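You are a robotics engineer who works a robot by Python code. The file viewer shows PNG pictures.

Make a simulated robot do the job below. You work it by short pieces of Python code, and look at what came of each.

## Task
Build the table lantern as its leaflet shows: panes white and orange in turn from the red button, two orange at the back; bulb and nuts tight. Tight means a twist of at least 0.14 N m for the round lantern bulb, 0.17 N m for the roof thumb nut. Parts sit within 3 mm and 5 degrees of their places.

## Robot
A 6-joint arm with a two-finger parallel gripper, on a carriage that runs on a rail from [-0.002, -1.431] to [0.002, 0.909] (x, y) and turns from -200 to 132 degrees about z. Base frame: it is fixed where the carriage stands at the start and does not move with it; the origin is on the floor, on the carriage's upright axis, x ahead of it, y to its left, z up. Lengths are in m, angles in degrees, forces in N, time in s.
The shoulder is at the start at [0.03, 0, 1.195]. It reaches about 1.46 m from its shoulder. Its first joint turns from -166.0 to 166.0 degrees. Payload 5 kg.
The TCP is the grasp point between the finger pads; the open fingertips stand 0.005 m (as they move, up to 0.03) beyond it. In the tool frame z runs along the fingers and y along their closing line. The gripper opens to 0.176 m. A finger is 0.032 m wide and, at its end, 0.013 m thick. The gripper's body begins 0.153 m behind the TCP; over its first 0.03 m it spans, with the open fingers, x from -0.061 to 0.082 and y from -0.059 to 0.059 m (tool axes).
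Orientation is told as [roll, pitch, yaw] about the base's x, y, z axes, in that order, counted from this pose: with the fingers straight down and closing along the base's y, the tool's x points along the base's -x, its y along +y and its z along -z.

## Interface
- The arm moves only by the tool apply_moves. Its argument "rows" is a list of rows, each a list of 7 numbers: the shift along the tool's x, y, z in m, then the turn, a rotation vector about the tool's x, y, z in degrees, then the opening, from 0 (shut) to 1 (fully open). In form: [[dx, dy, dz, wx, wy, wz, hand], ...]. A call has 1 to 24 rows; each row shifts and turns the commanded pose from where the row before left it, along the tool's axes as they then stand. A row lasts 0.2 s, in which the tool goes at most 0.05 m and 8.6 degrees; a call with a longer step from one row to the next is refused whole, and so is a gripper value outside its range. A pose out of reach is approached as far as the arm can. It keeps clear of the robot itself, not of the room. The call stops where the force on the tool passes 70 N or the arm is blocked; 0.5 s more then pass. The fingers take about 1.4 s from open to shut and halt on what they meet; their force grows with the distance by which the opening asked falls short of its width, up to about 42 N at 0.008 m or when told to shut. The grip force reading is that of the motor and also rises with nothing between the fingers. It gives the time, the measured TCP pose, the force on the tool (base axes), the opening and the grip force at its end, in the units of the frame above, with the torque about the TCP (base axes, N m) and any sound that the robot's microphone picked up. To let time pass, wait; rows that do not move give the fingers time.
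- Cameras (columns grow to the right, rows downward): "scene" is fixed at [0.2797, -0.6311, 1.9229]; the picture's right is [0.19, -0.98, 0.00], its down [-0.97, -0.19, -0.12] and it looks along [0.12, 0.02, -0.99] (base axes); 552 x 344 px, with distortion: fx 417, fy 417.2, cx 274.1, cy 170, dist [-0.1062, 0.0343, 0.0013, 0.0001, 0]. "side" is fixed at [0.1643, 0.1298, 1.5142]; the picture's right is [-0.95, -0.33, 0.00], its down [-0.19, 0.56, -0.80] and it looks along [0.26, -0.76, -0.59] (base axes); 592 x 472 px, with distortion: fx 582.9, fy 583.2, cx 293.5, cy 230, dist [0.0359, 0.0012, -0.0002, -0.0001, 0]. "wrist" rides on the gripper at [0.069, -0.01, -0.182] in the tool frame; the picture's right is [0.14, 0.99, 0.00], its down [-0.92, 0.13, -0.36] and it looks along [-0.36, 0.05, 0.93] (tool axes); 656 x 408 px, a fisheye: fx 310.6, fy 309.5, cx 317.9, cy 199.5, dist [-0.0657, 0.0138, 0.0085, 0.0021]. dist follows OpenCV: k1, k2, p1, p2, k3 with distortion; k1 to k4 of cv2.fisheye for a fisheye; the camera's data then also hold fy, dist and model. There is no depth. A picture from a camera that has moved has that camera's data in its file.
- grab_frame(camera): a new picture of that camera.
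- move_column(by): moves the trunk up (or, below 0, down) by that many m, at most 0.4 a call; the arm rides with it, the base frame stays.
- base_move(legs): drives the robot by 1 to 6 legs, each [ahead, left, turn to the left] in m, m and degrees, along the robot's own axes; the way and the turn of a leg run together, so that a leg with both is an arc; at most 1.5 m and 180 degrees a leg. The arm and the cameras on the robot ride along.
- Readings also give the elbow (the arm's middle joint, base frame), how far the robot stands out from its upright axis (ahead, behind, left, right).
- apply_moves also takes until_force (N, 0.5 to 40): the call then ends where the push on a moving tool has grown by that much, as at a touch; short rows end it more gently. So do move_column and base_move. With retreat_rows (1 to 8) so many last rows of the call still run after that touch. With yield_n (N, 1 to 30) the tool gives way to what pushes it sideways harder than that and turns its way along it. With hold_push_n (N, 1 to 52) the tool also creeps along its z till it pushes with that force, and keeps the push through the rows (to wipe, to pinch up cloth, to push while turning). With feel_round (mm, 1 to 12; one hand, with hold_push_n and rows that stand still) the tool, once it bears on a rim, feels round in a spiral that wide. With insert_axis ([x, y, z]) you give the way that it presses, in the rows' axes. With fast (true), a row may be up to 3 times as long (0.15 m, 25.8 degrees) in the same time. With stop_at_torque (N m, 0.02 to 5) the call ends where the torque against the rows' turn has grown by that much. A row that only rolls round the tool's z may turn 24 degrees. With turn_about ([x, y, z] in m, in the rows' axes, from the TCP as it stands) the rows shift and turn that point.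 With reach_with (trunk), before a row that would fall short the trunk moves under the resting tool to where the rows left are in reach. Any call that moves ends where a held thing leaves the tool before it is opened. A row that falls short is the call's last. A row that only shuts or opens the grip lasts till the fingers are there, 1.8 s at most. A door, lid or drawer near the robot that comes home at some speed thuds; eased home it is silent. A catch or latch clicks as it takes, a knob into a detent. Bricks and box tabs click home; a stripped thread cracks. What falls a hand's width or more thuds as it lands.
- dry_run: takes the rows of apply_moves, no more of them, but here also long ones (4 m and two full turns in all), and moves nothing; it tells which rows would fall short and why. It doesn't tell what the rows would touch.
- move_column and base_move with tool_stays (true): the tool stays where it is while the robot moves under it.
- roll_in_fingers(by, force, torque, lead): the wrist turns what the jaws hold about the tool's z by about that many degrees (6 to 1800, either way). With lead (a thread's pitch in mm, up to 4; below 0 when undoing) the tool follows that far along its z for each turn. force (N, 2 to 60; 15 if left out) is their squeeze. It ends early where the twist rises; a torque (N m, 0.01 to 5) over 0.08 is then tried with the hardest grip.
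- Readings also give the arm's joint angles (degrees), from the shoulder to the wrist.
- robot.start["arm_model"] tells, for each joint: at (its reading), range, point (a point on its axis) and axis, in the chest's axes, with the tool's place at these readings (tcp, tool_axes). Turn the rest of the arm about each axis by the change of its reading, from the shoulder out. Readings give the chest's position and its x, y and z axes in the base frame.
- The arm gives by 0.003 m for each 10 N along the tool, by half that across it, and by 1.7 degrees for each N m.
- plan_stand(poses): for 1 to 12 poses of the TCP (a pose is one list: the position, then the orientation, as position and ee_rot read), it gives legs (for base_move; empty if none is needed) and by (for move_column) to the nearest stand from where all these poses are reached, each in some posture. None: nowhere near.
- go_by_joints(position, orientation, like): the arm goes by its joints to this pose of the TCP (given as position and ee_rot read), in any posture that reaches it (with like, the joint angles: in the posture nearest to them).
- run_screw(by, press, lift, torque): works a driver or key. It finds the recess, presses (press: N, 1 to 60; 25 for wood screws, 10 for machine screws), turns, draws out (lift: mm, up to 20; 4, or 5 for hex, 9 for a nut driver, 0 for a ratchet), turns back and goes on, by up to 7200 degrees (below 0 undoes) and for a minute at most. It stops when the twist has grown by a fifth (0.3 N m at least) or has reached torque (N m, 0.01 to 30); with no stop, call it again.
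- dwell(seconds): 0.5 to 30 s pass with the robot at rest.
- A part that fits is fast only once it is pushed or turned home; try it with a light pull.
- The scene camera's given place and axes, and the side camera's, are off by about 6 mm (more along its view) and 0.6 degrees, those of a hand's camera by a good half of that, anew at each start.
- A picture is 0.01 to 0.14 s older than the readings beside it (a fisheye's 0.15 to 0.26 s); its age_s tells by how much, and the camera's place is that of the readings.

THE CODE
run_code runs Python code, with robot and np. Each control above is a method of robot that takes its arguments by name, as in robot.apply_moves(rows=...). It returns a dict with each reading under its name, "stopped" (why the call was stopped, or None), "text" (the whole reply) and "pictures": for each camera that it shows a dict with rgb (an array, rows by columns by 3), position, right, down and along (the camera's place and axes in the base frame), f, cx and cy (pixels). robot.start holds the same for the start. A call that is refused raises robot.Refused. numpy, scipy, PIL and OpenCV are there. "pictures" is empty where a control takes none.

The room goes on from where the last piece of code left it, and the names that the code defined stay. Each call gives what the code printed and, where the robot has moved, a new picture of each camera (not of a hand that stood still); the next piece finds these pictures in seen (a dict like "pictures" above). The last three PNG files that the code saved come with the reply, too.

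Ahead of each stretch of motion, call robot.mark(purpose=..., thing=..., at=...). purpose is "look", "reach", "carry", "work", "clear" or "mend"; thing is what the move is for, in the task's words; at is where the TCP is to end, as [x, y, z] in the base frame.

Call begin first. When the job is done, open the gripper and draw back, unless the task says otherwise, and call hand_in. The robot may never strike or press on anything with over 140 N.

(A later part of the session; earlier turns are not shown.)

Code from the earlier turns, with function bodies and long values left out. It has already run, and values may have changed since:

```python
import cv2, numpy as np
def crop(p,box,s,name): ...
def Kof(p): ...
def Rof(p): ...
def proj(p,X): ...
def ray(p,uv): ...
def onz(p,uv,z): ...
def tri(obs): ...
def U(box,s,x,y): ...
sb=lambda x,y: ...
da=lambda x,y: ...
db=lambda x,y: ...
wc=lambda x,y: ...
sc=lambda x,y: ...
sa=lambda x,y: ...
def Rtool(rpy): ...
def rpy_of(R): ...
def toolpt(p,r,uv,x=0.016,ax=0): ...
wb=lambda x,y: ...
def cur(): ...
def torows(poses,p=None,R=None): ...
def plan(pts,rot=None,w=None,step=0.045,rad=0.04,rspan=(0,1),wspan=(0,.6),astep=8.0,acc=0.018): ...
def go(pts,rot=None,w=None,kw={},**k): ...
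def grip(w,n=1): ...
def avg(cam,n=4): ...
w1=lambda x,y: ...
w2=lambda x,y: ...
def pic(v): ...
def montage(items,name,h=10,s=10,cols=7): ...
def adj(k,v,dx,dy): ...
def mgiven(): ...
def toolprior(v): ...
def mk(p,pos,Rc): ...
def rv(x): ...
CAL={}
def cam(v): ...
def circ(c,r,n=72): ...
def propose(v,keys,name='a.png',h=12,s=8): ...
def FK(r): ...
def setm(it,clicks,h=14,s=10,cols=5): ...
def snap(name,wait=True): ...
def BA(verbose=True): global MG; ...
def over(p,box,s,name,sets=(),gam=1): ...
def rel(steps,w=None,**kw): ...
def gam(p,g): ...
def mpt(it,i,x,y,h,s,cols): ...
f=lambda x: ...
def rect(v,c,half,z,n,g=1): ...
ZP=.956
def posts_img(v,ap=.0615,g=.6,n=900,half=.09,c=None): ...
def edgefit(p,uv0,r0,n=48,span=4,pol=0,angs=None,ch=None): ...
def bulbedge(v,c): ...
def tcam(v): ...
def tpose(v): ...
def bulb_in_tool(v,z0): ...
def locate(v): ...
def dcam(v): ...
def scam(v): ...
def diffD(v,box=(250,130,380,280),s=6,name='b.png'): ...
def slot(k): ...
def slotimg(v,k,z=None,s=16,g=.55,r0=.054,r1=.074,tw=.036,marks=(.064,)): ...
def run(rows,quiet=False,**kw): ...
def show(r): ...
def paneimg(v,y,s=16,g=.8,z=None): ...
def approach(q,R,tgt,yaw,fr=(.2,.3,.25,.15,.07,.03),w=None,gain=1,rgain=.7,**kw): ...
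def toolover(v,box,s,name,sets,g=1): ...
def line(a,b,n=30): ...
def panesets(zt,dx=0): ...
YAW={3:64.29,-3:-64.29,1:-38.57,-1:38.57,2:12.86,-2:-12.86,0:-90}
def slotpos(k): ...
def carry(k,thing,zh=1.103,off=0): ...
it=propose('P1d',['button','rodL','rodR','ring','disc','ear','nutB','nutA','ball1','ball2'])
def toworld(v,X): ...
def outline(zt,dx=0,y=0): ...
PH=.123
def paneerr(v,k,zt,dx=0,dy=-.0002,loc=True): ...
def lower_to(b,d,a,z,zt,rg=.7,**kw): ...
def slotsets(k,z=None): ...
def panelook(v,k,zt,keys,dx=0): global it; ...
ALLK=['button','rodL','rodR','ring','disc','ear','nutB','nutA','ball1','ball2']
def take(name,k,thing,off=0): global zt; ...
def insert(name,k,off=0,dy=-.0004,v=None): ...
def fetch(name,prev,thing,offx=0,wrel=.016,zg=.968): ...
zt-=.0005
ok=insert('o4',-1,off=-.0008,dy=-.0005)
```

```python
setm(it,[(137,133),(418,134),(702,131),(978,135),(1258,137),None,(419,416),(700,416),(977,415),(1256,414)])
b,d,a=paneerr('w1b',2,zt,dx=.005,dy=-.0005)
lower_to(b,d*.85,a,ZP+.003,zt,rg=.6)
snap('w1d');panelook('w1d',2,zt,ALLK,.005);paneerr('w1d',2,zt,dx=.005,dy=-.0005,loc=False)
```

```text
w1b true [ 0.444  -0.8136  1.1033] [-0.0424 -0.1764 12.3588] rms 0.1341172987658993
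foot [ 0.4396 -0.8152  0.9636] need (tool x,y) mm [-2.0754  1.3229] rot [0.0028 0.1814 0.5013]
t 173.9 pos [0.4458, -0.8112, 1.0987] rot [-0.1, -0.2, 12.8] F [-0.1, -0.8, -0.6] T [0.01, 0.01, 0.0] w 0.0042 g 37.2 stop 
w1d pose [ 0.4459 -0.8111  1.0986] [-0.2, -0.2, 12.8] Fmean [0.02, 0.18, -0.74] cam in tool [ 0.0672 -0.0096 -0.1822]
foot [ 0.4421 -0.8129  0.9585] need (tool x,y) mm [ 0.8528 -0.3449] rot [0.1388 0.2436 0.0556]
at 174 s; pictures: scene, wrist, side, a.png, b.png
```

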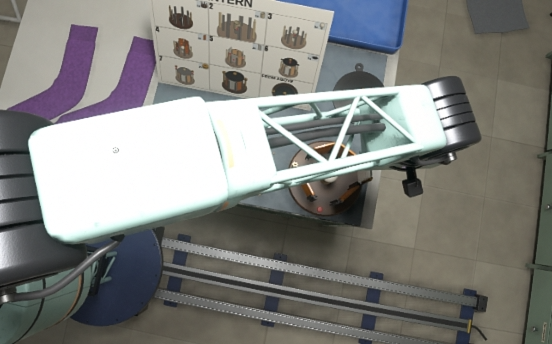

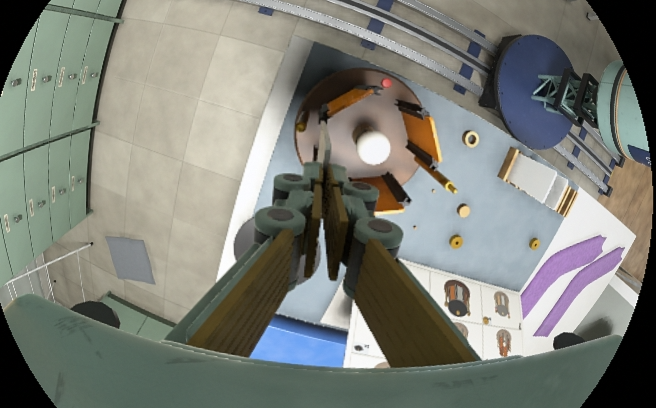

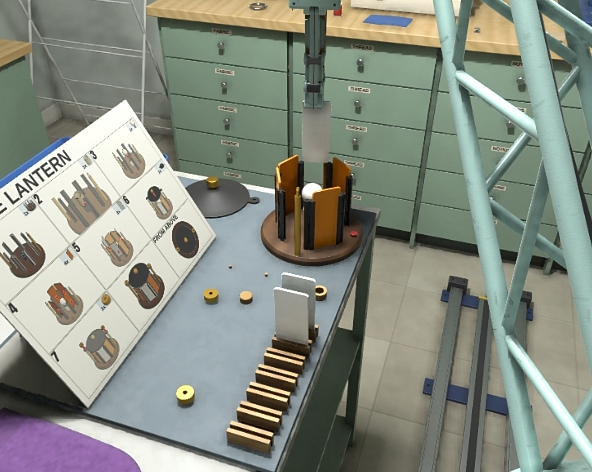

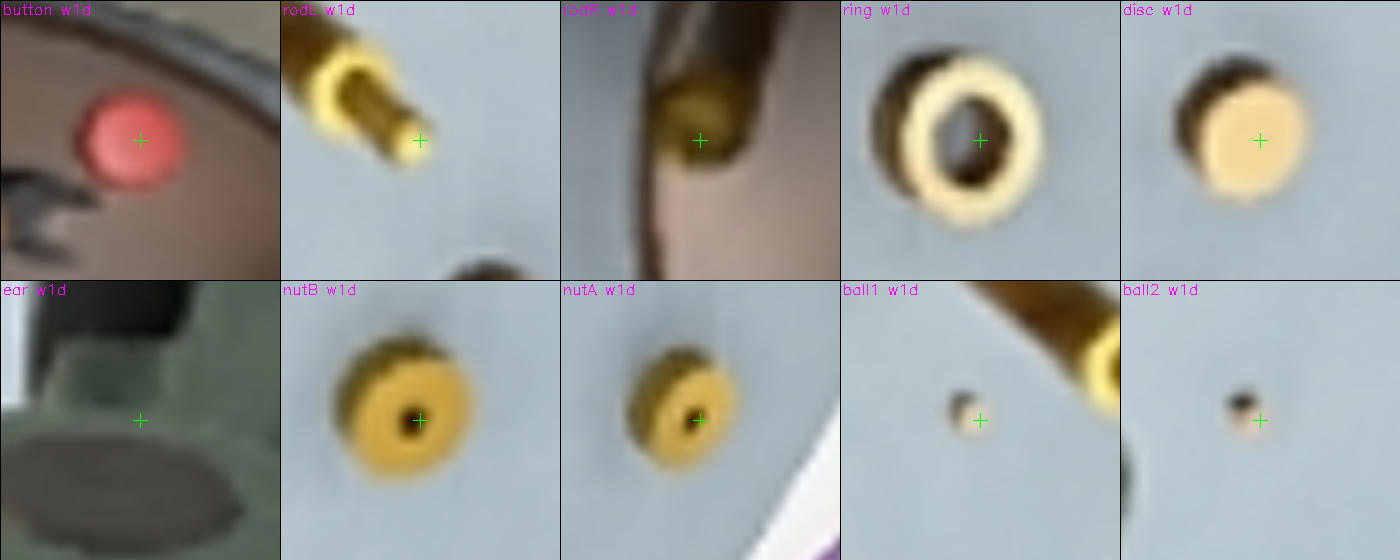

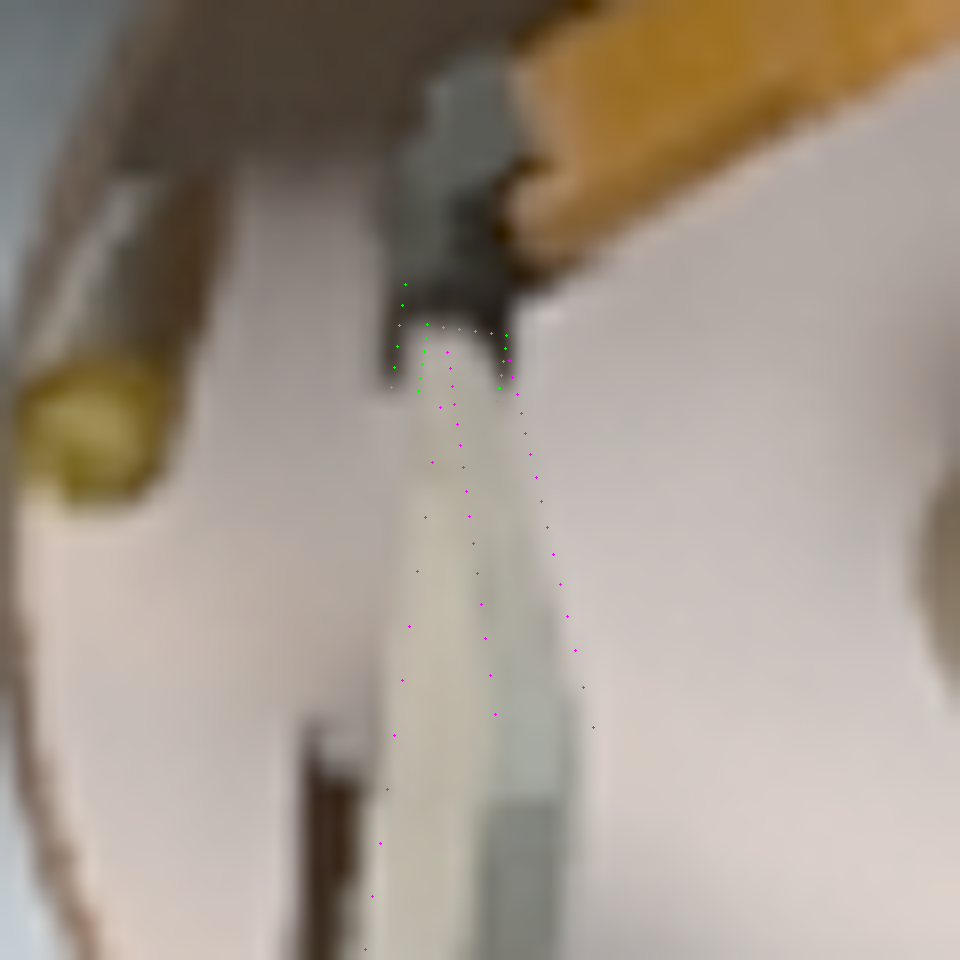

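```python
def insert(name,k,off=0,dy=-.0005,v=None,gain=.85):
    v=v or name+'b'
    b,d,a=paneerr(v,k,zt,dx=off,dy=dy);d=d*gain
    h=b[2]-ZP
    r=rel([[*(d*.6),-h*.2,0,0,a[2]*.4],[*(d*.4),-h*.3,0,0,a[2]*.3],[0,0,-h*.5]]+[[0,0,-.004]]*2+[[0,0,-.01]]*9+[[0,0,-.003]]*5,until_force=5)
    fz=cur()[0][2]-zt-PH;print('foot z',fz)
    if fz>=.8525:
        snap(name+'c');crop(dcam(name+'c'),(255,110,375,270),6,'a.png');over(cam(name+'c'),(295,100,355,170),14,'b.png',[slotsets(k)],gam=.6)
    return fz<.8525
setm(it,[(135,141),(411,143),None,(972,141),(1253,141),None,(412,423),(693,420),(972,420),(1250,419)])
ok=insert('w1',2,off=.005,v='w1d')
if ok: fetch('w2','white pane','white pane',offx=.006,zg=.970,wrel=.014)
```

```text
w1d true [ 0.4458 -0.8104  1.0984] [-0.1236 -0.2144 12.8567] rms 0.12292561438683097
foot [ 0.4416 -0.8122  0.9587] need (tool x,y) mm [ 0.5287 -1.165 ] rot [0.0728 0.2365 0.0035]
t 180.5 pos [0.4455, -0.8126, 0.9894] rot [-0.1, -0.2, 12.8] F [-0.1, -0.4, 0.6] T [0.02, 0.01, -0.04] w 0.0042 g 37.2 stop stopped in row 19: the force on the tool changed by as much as was asked; the commanded po
foot z 0.8496887184244599
t 181.0 pos [0.4459, -0.8113, 0.9902] rot [-0.2, -0.2, 12.8] F [0.4, -1.1, -0.1] T [0.02, -0.02, 0.0] w 0.0139 g 0.0 stop 
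   | mean force: [0.03, -0.37, 0.36]
t 184.3 pos [0.375, -0.4587, 0.9952] rot [0.1, 0.3, -0.1] F [-0.6, 0.2, -0.9] T [-0.05, -0.1, -0.02] w 0.0167 g 0.0 stop 
t 186.0 pos [0.3724, -0.4566, 0.9723] rot [0.1, 0.2, -0.1] F [-0.3, 0.4, 0.3] T [-0.03, 0.02, -0.01] w 0.0167 g 0.0 stop 
w2a pose [ 0.3724 -0.4566  0.9725] [0.1, 0.2, -0.1] Fmean [0.17, 0.09, -0.11] cam in tool [ 0.0672 -0.0084 -0.1823]
to rack centre -0.005569757490130722 -0.00045742883504329424
at 187 s; pictures: scene, wrist, side, b.png
```

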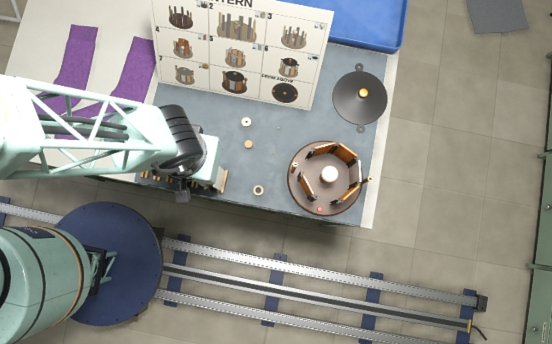

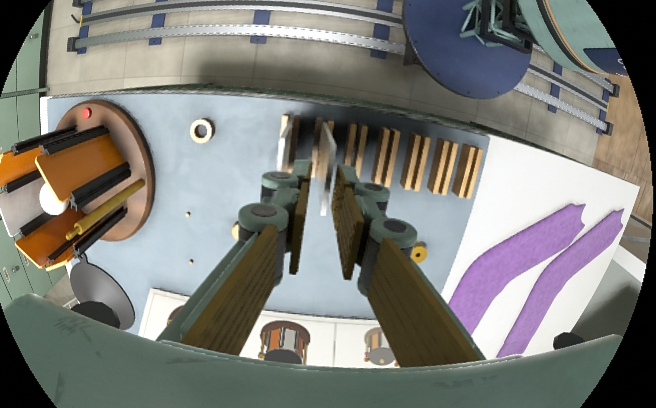

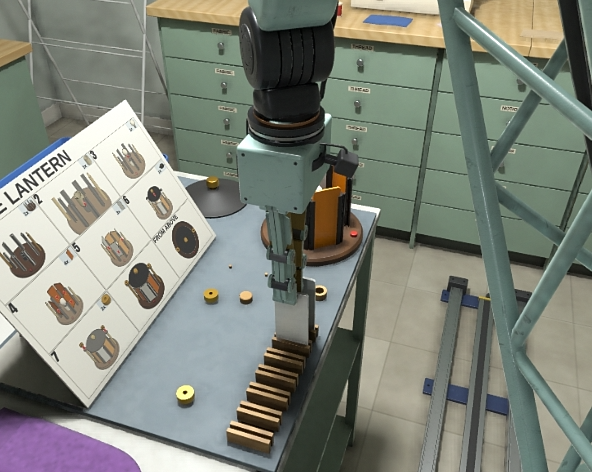

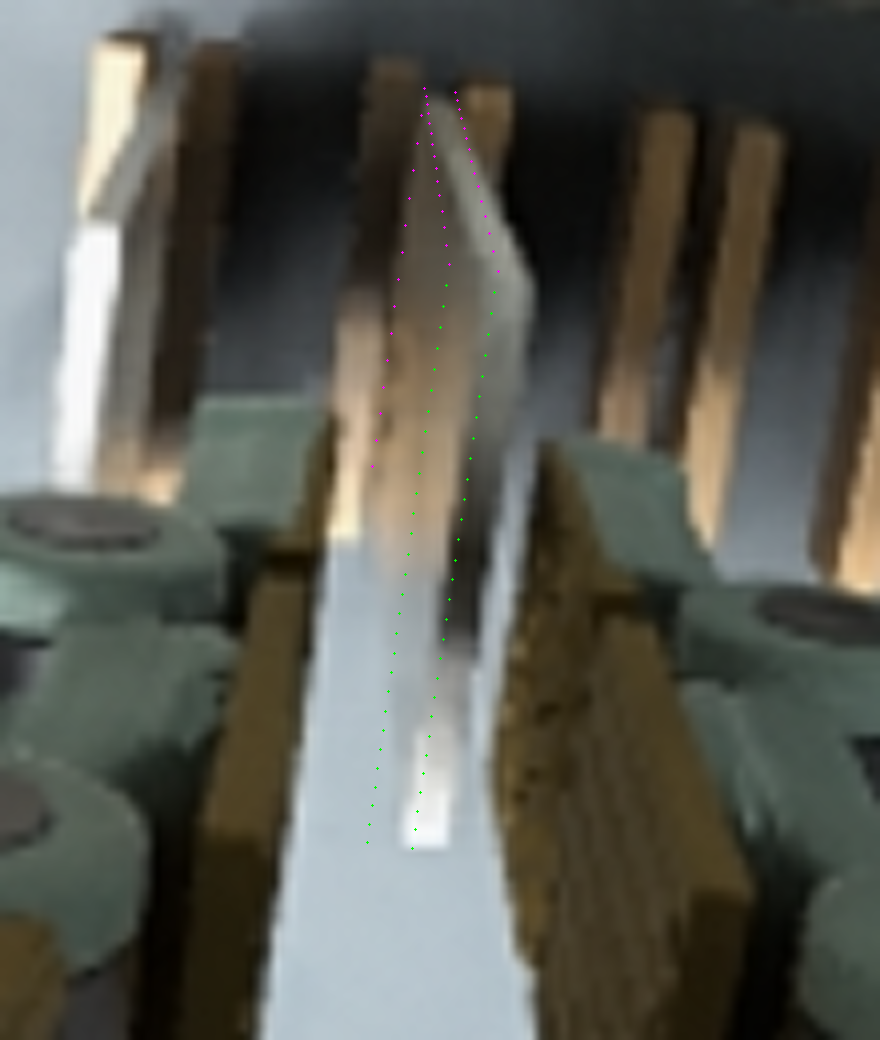

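```python
def carry(k,thing,zh=1.103,off=0):
    q,R=cur();c=slotpos(k)-Rtool([0,0,YAW[k]])[:2,0]*off
    robot.mark(purpose='carry',thing=thing,at=[float(c[0]),float(c[1]),0.988])
    go([[q[0],q[1],1.16],[*c,1.164],[*c,zh]],rot=YAW[k],rad=.04,rspan=(.3,.85),acc=.012)
take('w2',-2,'white pane',off=.0053)
```

```text
t 187.3 pos [0.3724, -0.4566, 0.9724] rot [0.1, 0.2, -0.1] F [-0.8, 0.2, 0.4] T [-0.01, -0.02, -0.02] w 0.0041 g 36.6 stop 
   | mean force: [0.06, -0.03, 0.25]
t 190.5 pos [0.4444, -0.6906, 1.1025] rot [0.1, -0.2, -12.9] F [0.2, 0.4, 0.1] T [0.02, 0.02, 0.02] w 0.0041 g 37.2 stop 
w2b pose [ 0.4442 -0.6906  1.1026] [0.2, -0.1, -12.9] Fmean [-0.15, 0.29, -0.27] cam in tool [ 0.0672 -0.0085 -0.1818]
foot [ 0.44   -0.6889  0.9619] need (tool x,y) mm [-1.3377  0.1855] rot [-0.1377  0.1846 -0.0004]
at 191 s; pictures: scene, wrist, side, a.png, b.png, c.png
```

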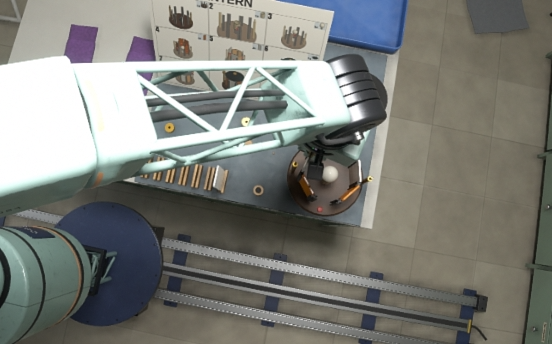

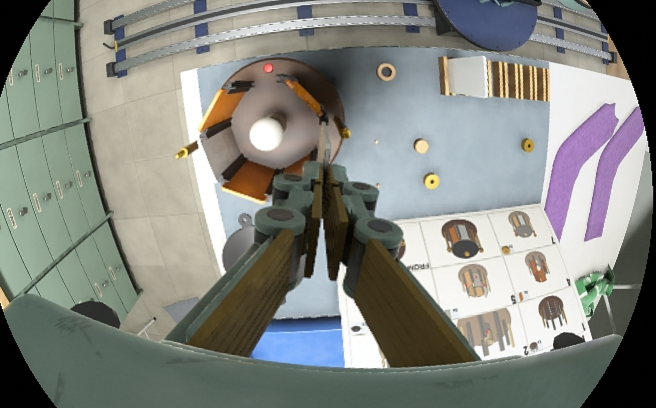

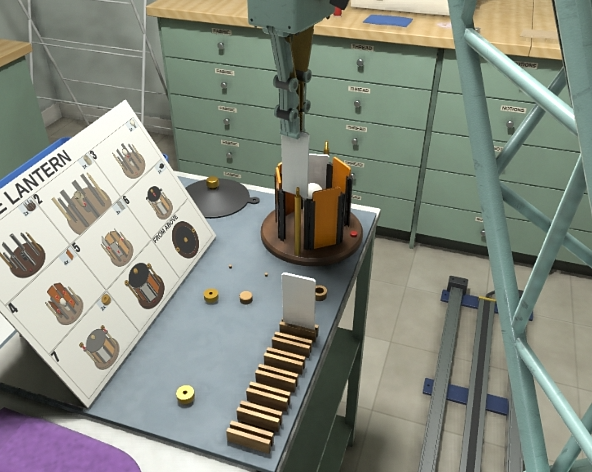

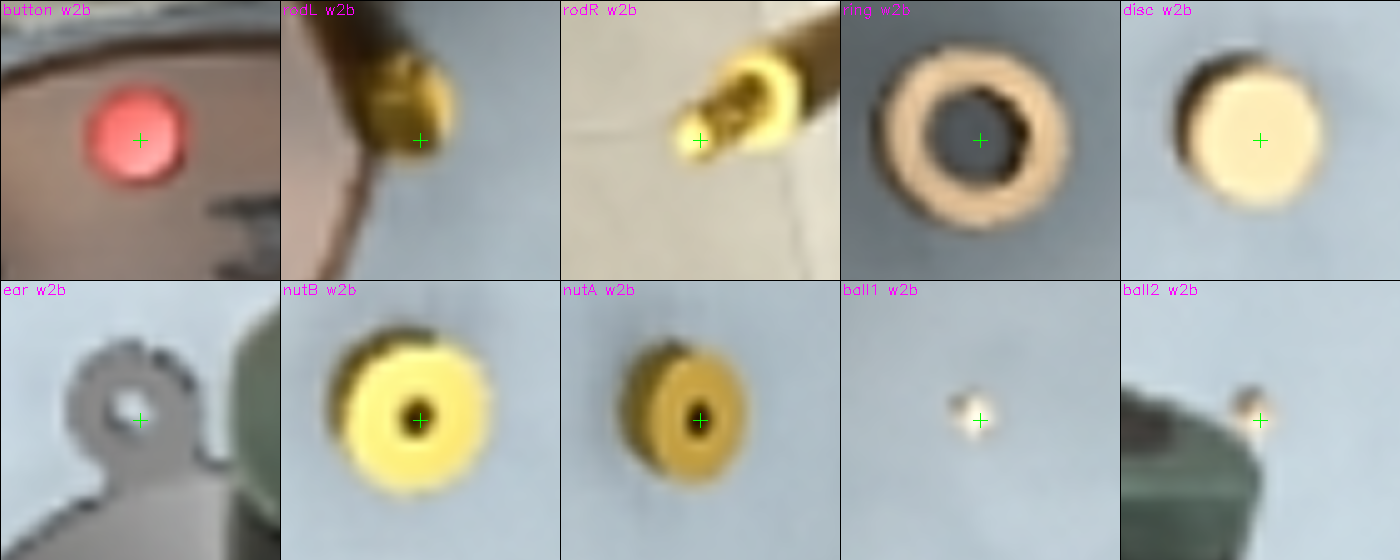

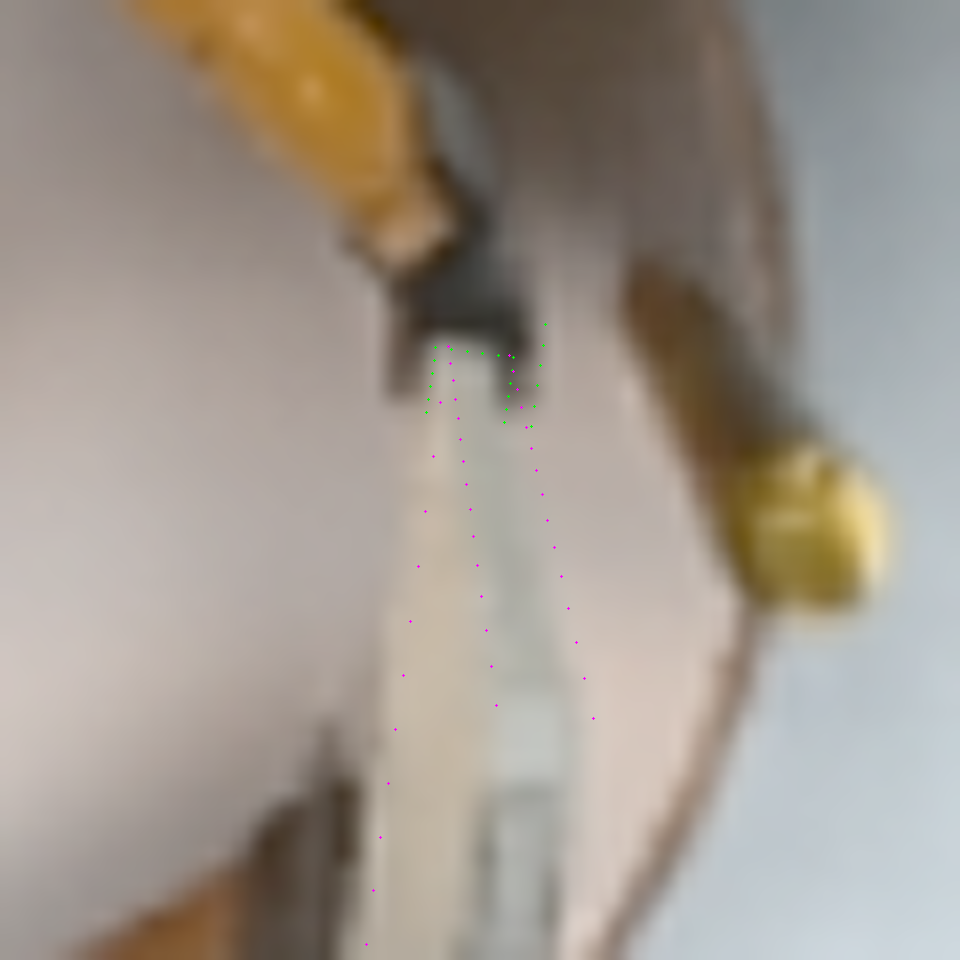

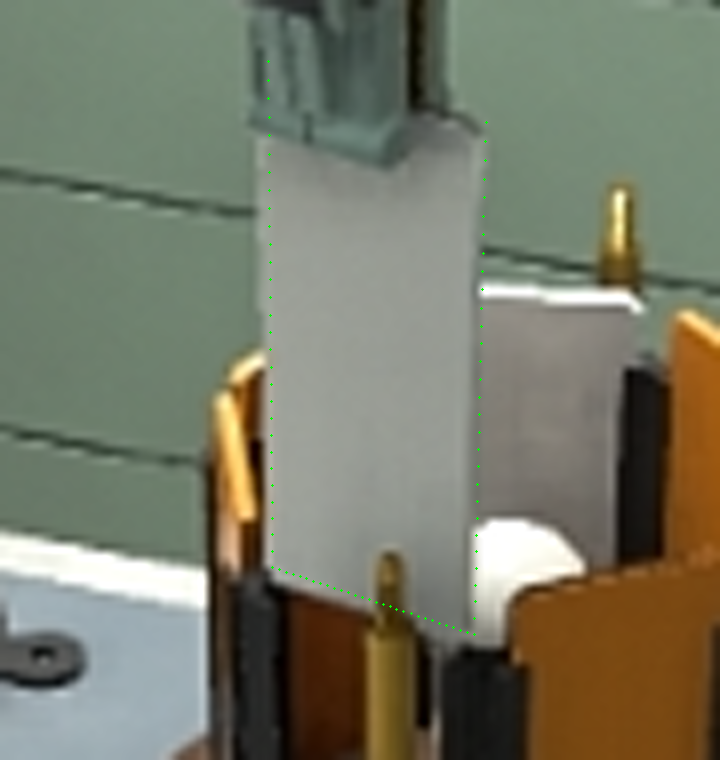

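```python
setm(it,[(138,136),None,(696,138),(978,137),(1257,136),(131,414),(417,418),(699,419),(977,417),(1255,418)])
ok=insert('w2',-2,off=.0051,dy=-.0008)
if ok: fetch('w3','white pane','white pane',offx=0,zg=.967,wrel=.014)
```

```text
w2b true [ 0.4451 -0.6899  1.102 ] [  0.2057  -0.1921 -12.8121] rms 0.15571591865975484
foot [ 0.4405 -0.6891  0.9618] need (tool x,y) mm [-0.8077  0.2722] rot [-0.1579  0.233  -0.0482]
t 197.1 pos [0.4471, -0.6902, 0.9902] rot [-0.1, -0.5, -12.8] F [-1.5, -2.9, 1.3] T [-0.08, 0.07, -0.02] w 0.0041 g 37.2 stop stopped in row 19: the force on the tool changed by as much as was asked; the commanded po
foot z 0.8500703725042947
t 197.8 pos [0.4477, -0.6885, 0.9902] rot [-0.1, -0.5, -12.8] F [1.2, 0.0, -0.3] T [0.02, 0.0, -0.02] w 0.0139 g 0.1 stop 
   | mean force: [-0.55, -1.1, 0.33]
t 200.4 pos [0.368, -0.4891, 0.9993] rot [0.3, 0.2, 0.2] F [0.2, -0.1, 0.0] T [-0.01, 0.04, 0.02] w 0.017 g 0.0 stop 
t 202.4 pos [0.3662, -0.4913, 0.9651] rot [0.3, 0.2, 0.1] F [-0.4, -0.2, -0.3] T [-0.01, -0.01, 0.01] w 0.017 g 0.1 stop 
w3a pose [ 0.3661 -0.4912  0.9654] [0.3, 0.2, 0.1] Fmean [-0.05, -0.1, -0.3] cam in tool [ 0.0681 -0.0082 -0.1826]
to rack centre 0.0011654587013946172 4.8696115652502314e-05
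at 203 s; pictures: scene, wrist, side, b.png
```

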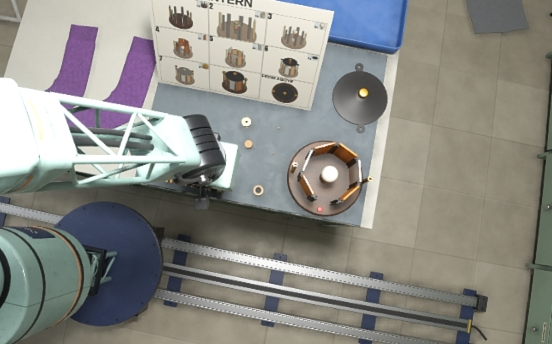

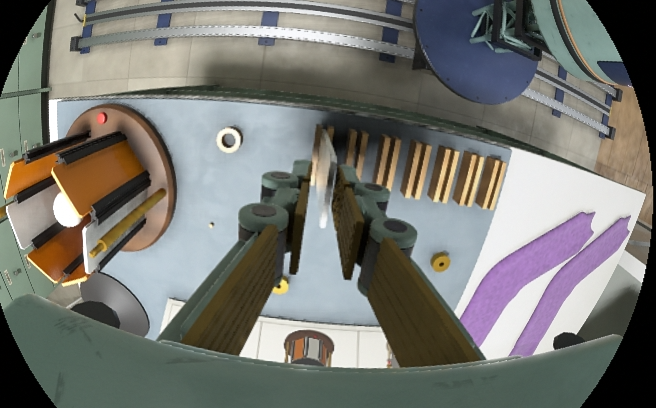

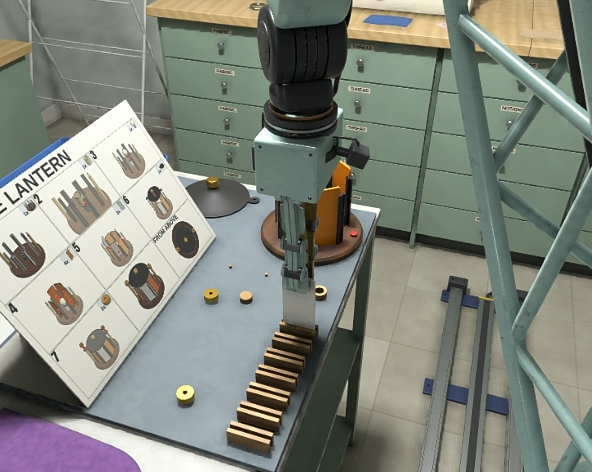

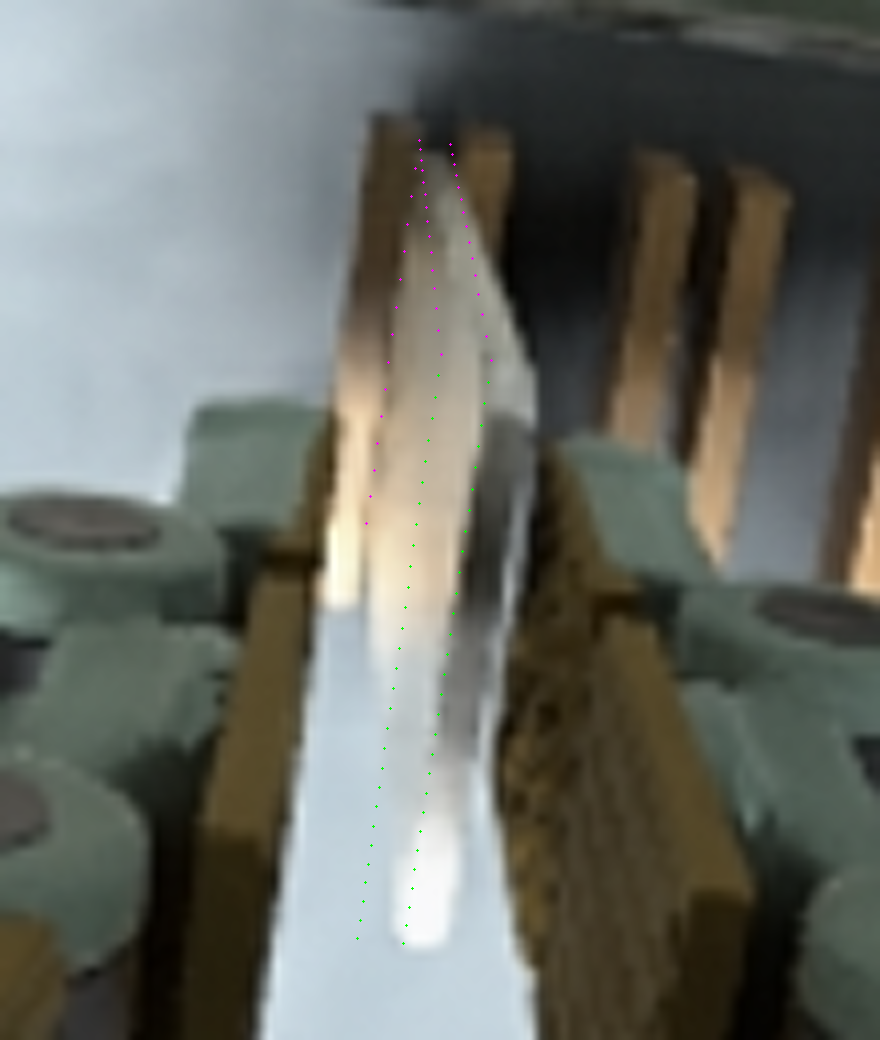

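```python
YAW[0]=90
take('w3',0,'white pane',off=-.001)
```

```text
t 203.7 pos [0.3662, -0.4912, 0.9652] rot [0.3, 0.2, -0.5] F [0.4, -0.7, 0.0] T [0.0, 0.03, 0.02] w 0.0039 g 37.1 stop 
   | mean force: [0.14, -0.23, 0.02]
t 208.1 pos [0.3657, -0.7552, 1.0987] rot [0.0, 0.4, 90.4] F [0.1, -0.4, 0.5] T [-0.01, 0.03, -0.02] w 0.0039 g 37.1 stop 
w3b pose [ 0.3656 -0.7554  1.0991] [0.0, 0.4, 90.3] Fmean [-0.03, 0.06, -0.72] cam in tool [ 0.0673 -0.0103 -0.1821]
foot [ 0.366  -0.755   0.9655] need (tool x,y) mm [-3.7491  2.6309] rot [ 0.4047  0.0001 -0.423 ]
at 209 s; pictures: scene, wrist, side, a.png, b.png, c.png
```

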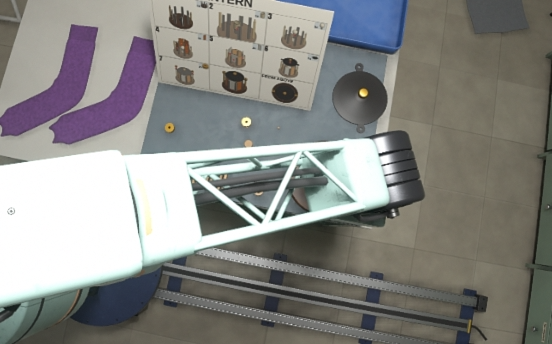

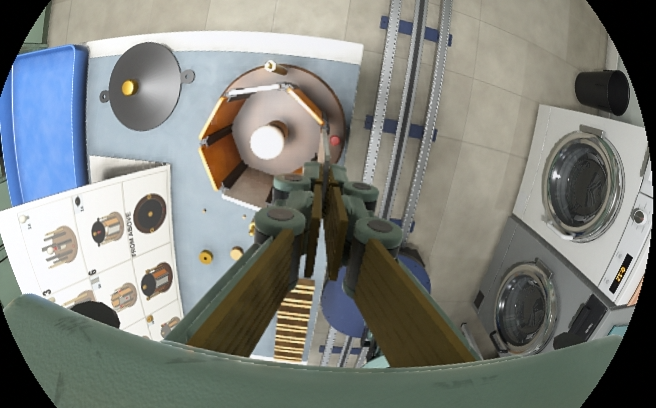

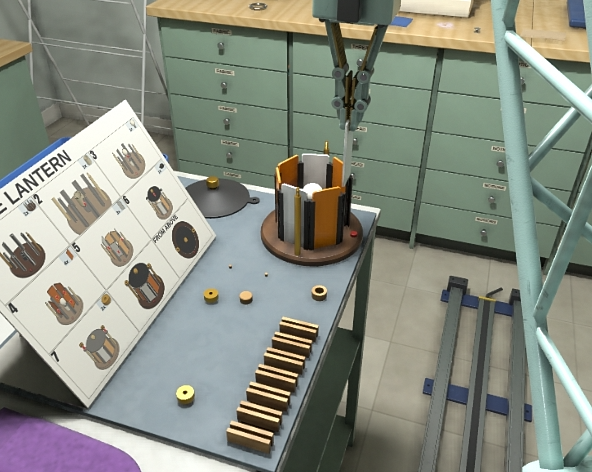

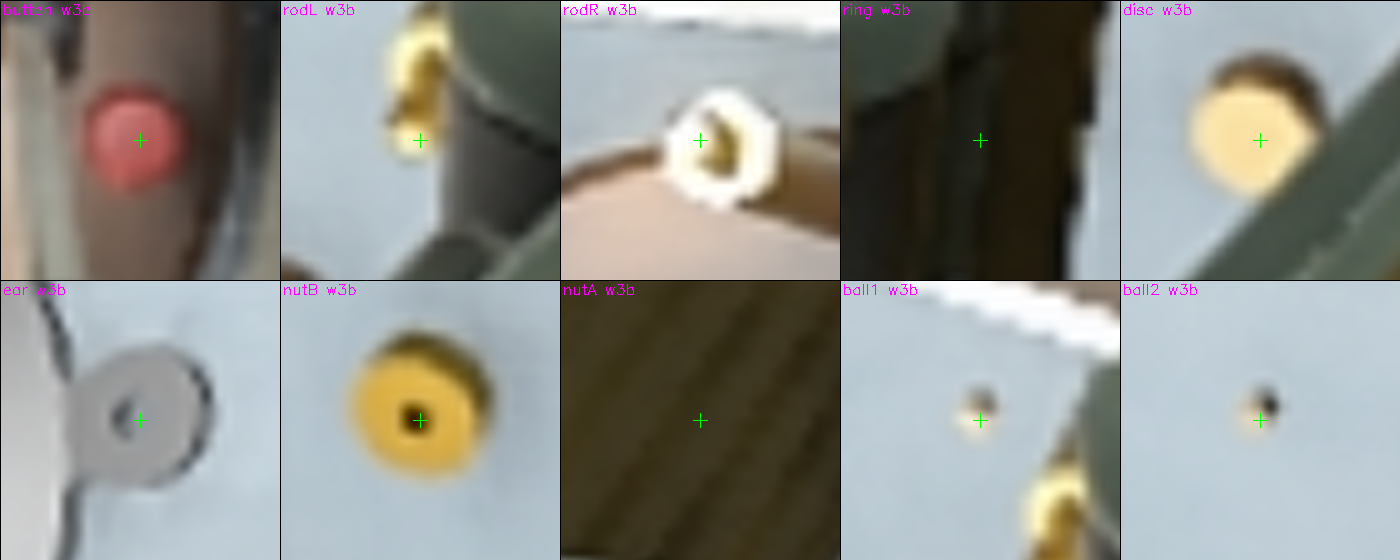

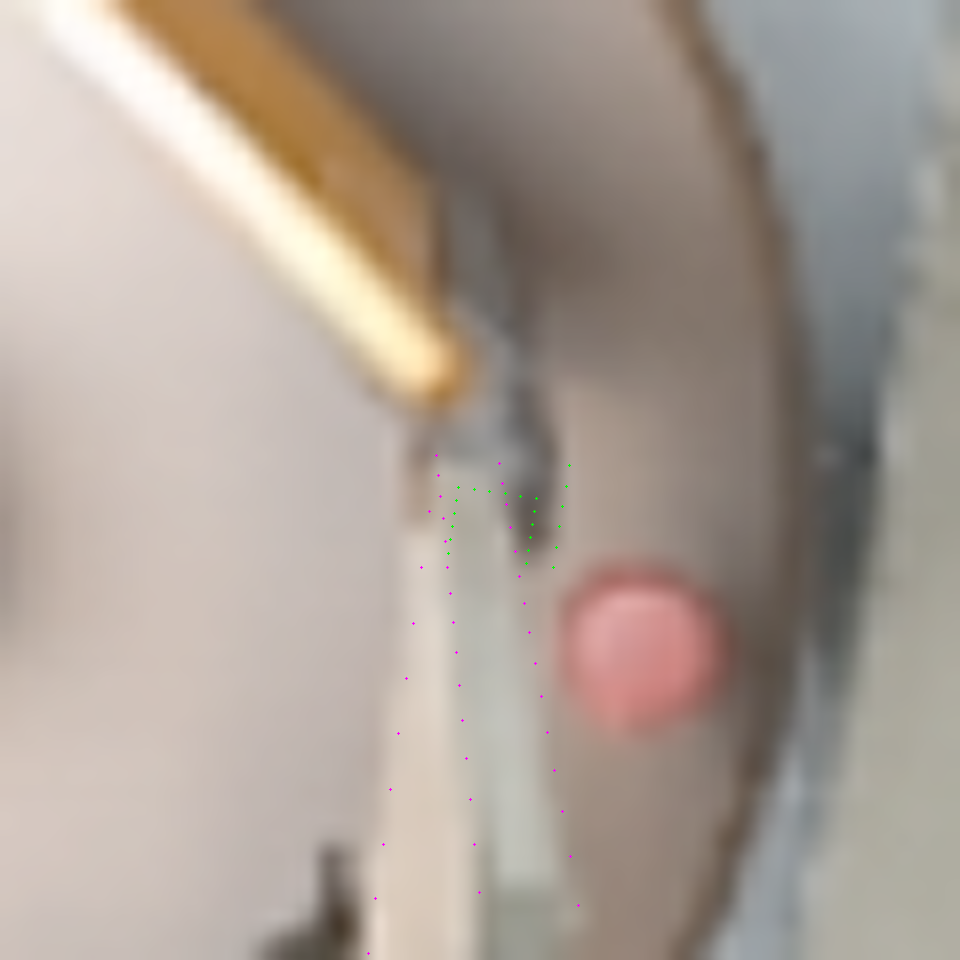

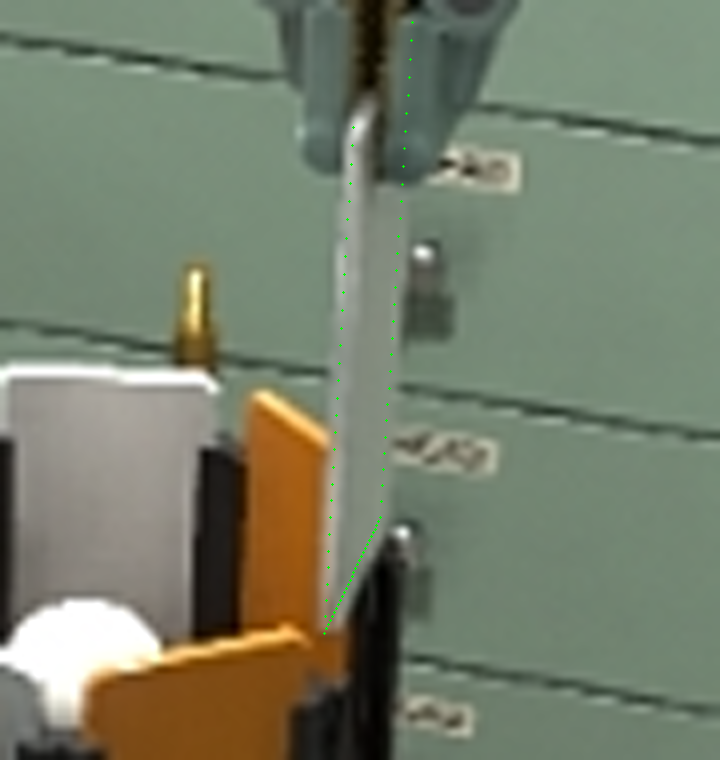

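```python
setm(it,[(134,139),(414,137),None,None,(1252,137),(132,417),(415,418),None,(974,417),(1254,416)])
b,d,a=paneerr('w3b',0,zt,dx=-.0012,dy=-.0005)
lower_to(b,d*.8,a,ZP+.0035,zt,rg=.6)
snap('w3d');panelook('w3d',0,zt,ALLK,-.0012);paneerr('w3d',0,zt,dx=-.0012,dy=-.0005,loc=False)
```

```text
w3b true [ 0.3652 -0.7549  1.0986] [ 0.0608  0.382  90.4528] rms 0.11380018515827352
foot [ 0.3655 -0.7546  0.9654] need (tool x,y) mm [-3.3068  2.1613] rot [ 0.3823 -0.0593 -0.4526]
t 209.7 pos [0.3635, -0.7537, 1.0919] rot [0.0, -0.1, 89.8] F [0.2, 0.1, -0.4] T [0.04, 0.01, 0.01] w 0.0039 g 37.1 stop 
w3d pose [ 0.3635 -0.7536  1.0921] [0.0, -0.1, 89.8] Fmean [0.2, -0.06, -0.27] cam in tool [ 0.0662 -0.0108 -0.1835]
foot [ 0.3644 -0.7513  0.9591] need (tool x,y) mm [-0.0734  1.0272] rot [-0.1177 -0.0147  0.0926]
at 210 s; pictures: scene, wrist, side, a.png, b.png
```

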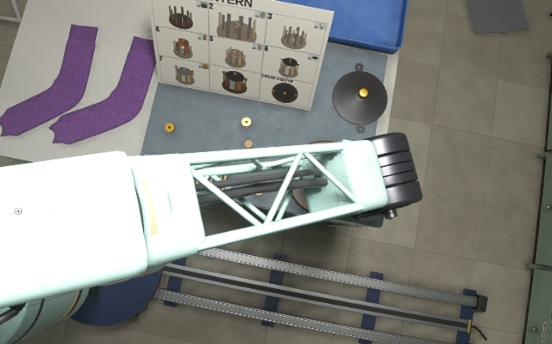

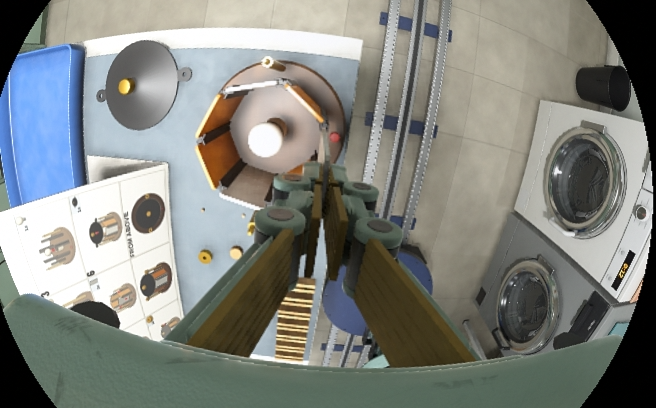

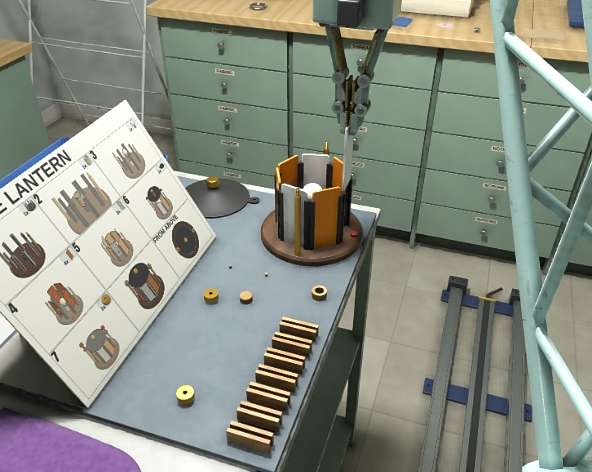

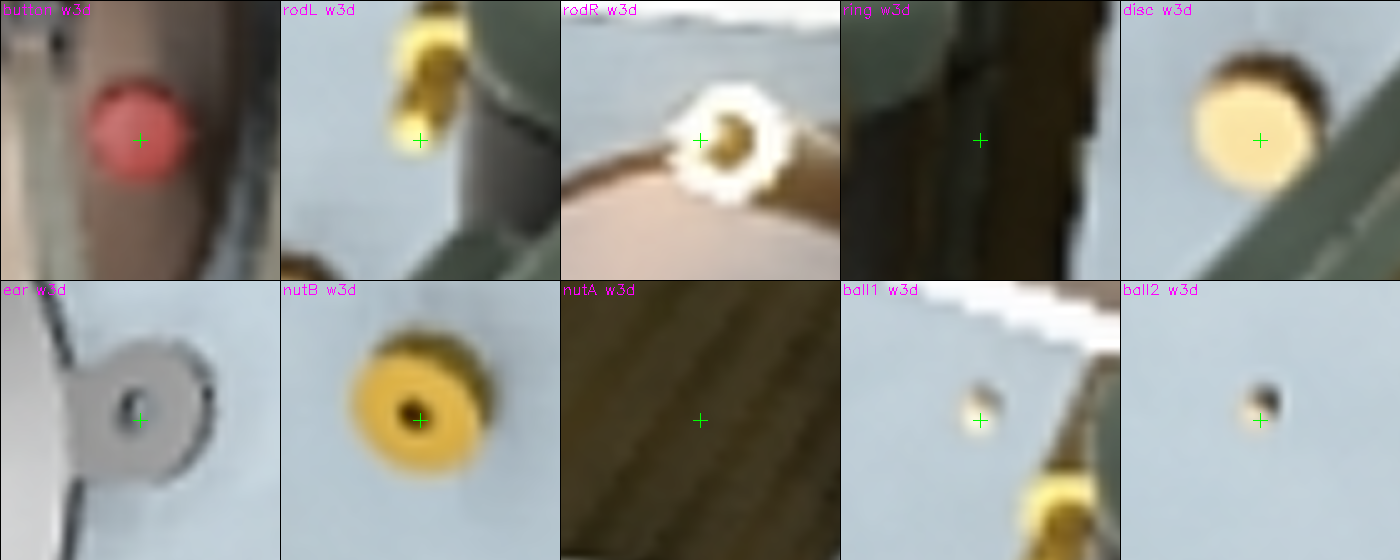

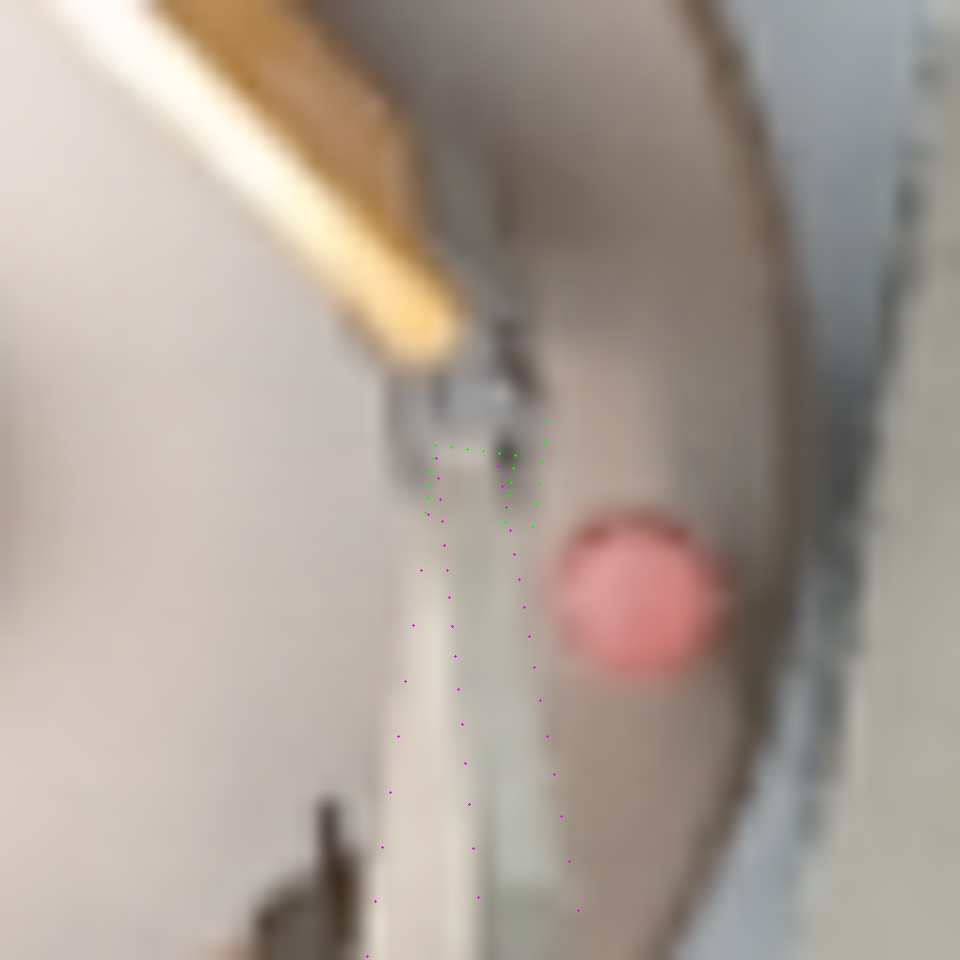

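```python
setm(it,[(138,134),(414,134),None,None,(1254,134),(136,412),(415,414),None,(977,413),(1256,412)])
ok=insert('w3',0,off=-.0012,dy=-.0004,v='w3d')
RK=np.array([.6653,-.824,.886]);E2=np.array([.7531,-.824,.834])
vs=['S','D','B5','B6','B10','P1f']
itk=[('knob '+v,cam(v),proj(cam(v),RK)[0]) for v in vs]
montage(itk,'a.png',h=20,s=11,cols=3)
ite=[('ear2 '+v,cam(v),proj(cam(v),E2)[0]) for v in ['S','B5','B6','B10','P1f']]+[('ear '+v,cam(v),proj(cam(v),CAL['X']['ear'])[0]) for v in ['P1f']]
montage(ite,'b.png',h=14,s=10,cols=5)
```

```text
w3d true [ 0.3634 -0.7522  1.0921] [ 0.0366 -0.1738 89.9623] rms 0.09386391499837712
foot [ 0.3638 -0.7506  0.959 ] need (tool x,y) mm [0.6792 0.4074] rot [-0.1738 -0.0366  0.0377]
t 211.6 pos [0.3649, -0.7506, 1.0908] rot [0.0, -0.1, 89.9] F [0.3, -0.2, -0.3] T [-0.01, 0.0, -0.03] w 0.0039 g 37.1 stop stopped in row 5: the force on the tool changed by as much as was asked; the commanded pos
foot z 0.9576720374926488
w3c pose [ 0.3648 -0.7507  1.0909] [0.0, -0.1, 89.8] Fmean [-0.09, -0.03, -0.49] cam in tool [ 0.0689 -0.0088 -0.1834]
at 212 s; pictures: scene, wrist, side, a.png, b.png
```

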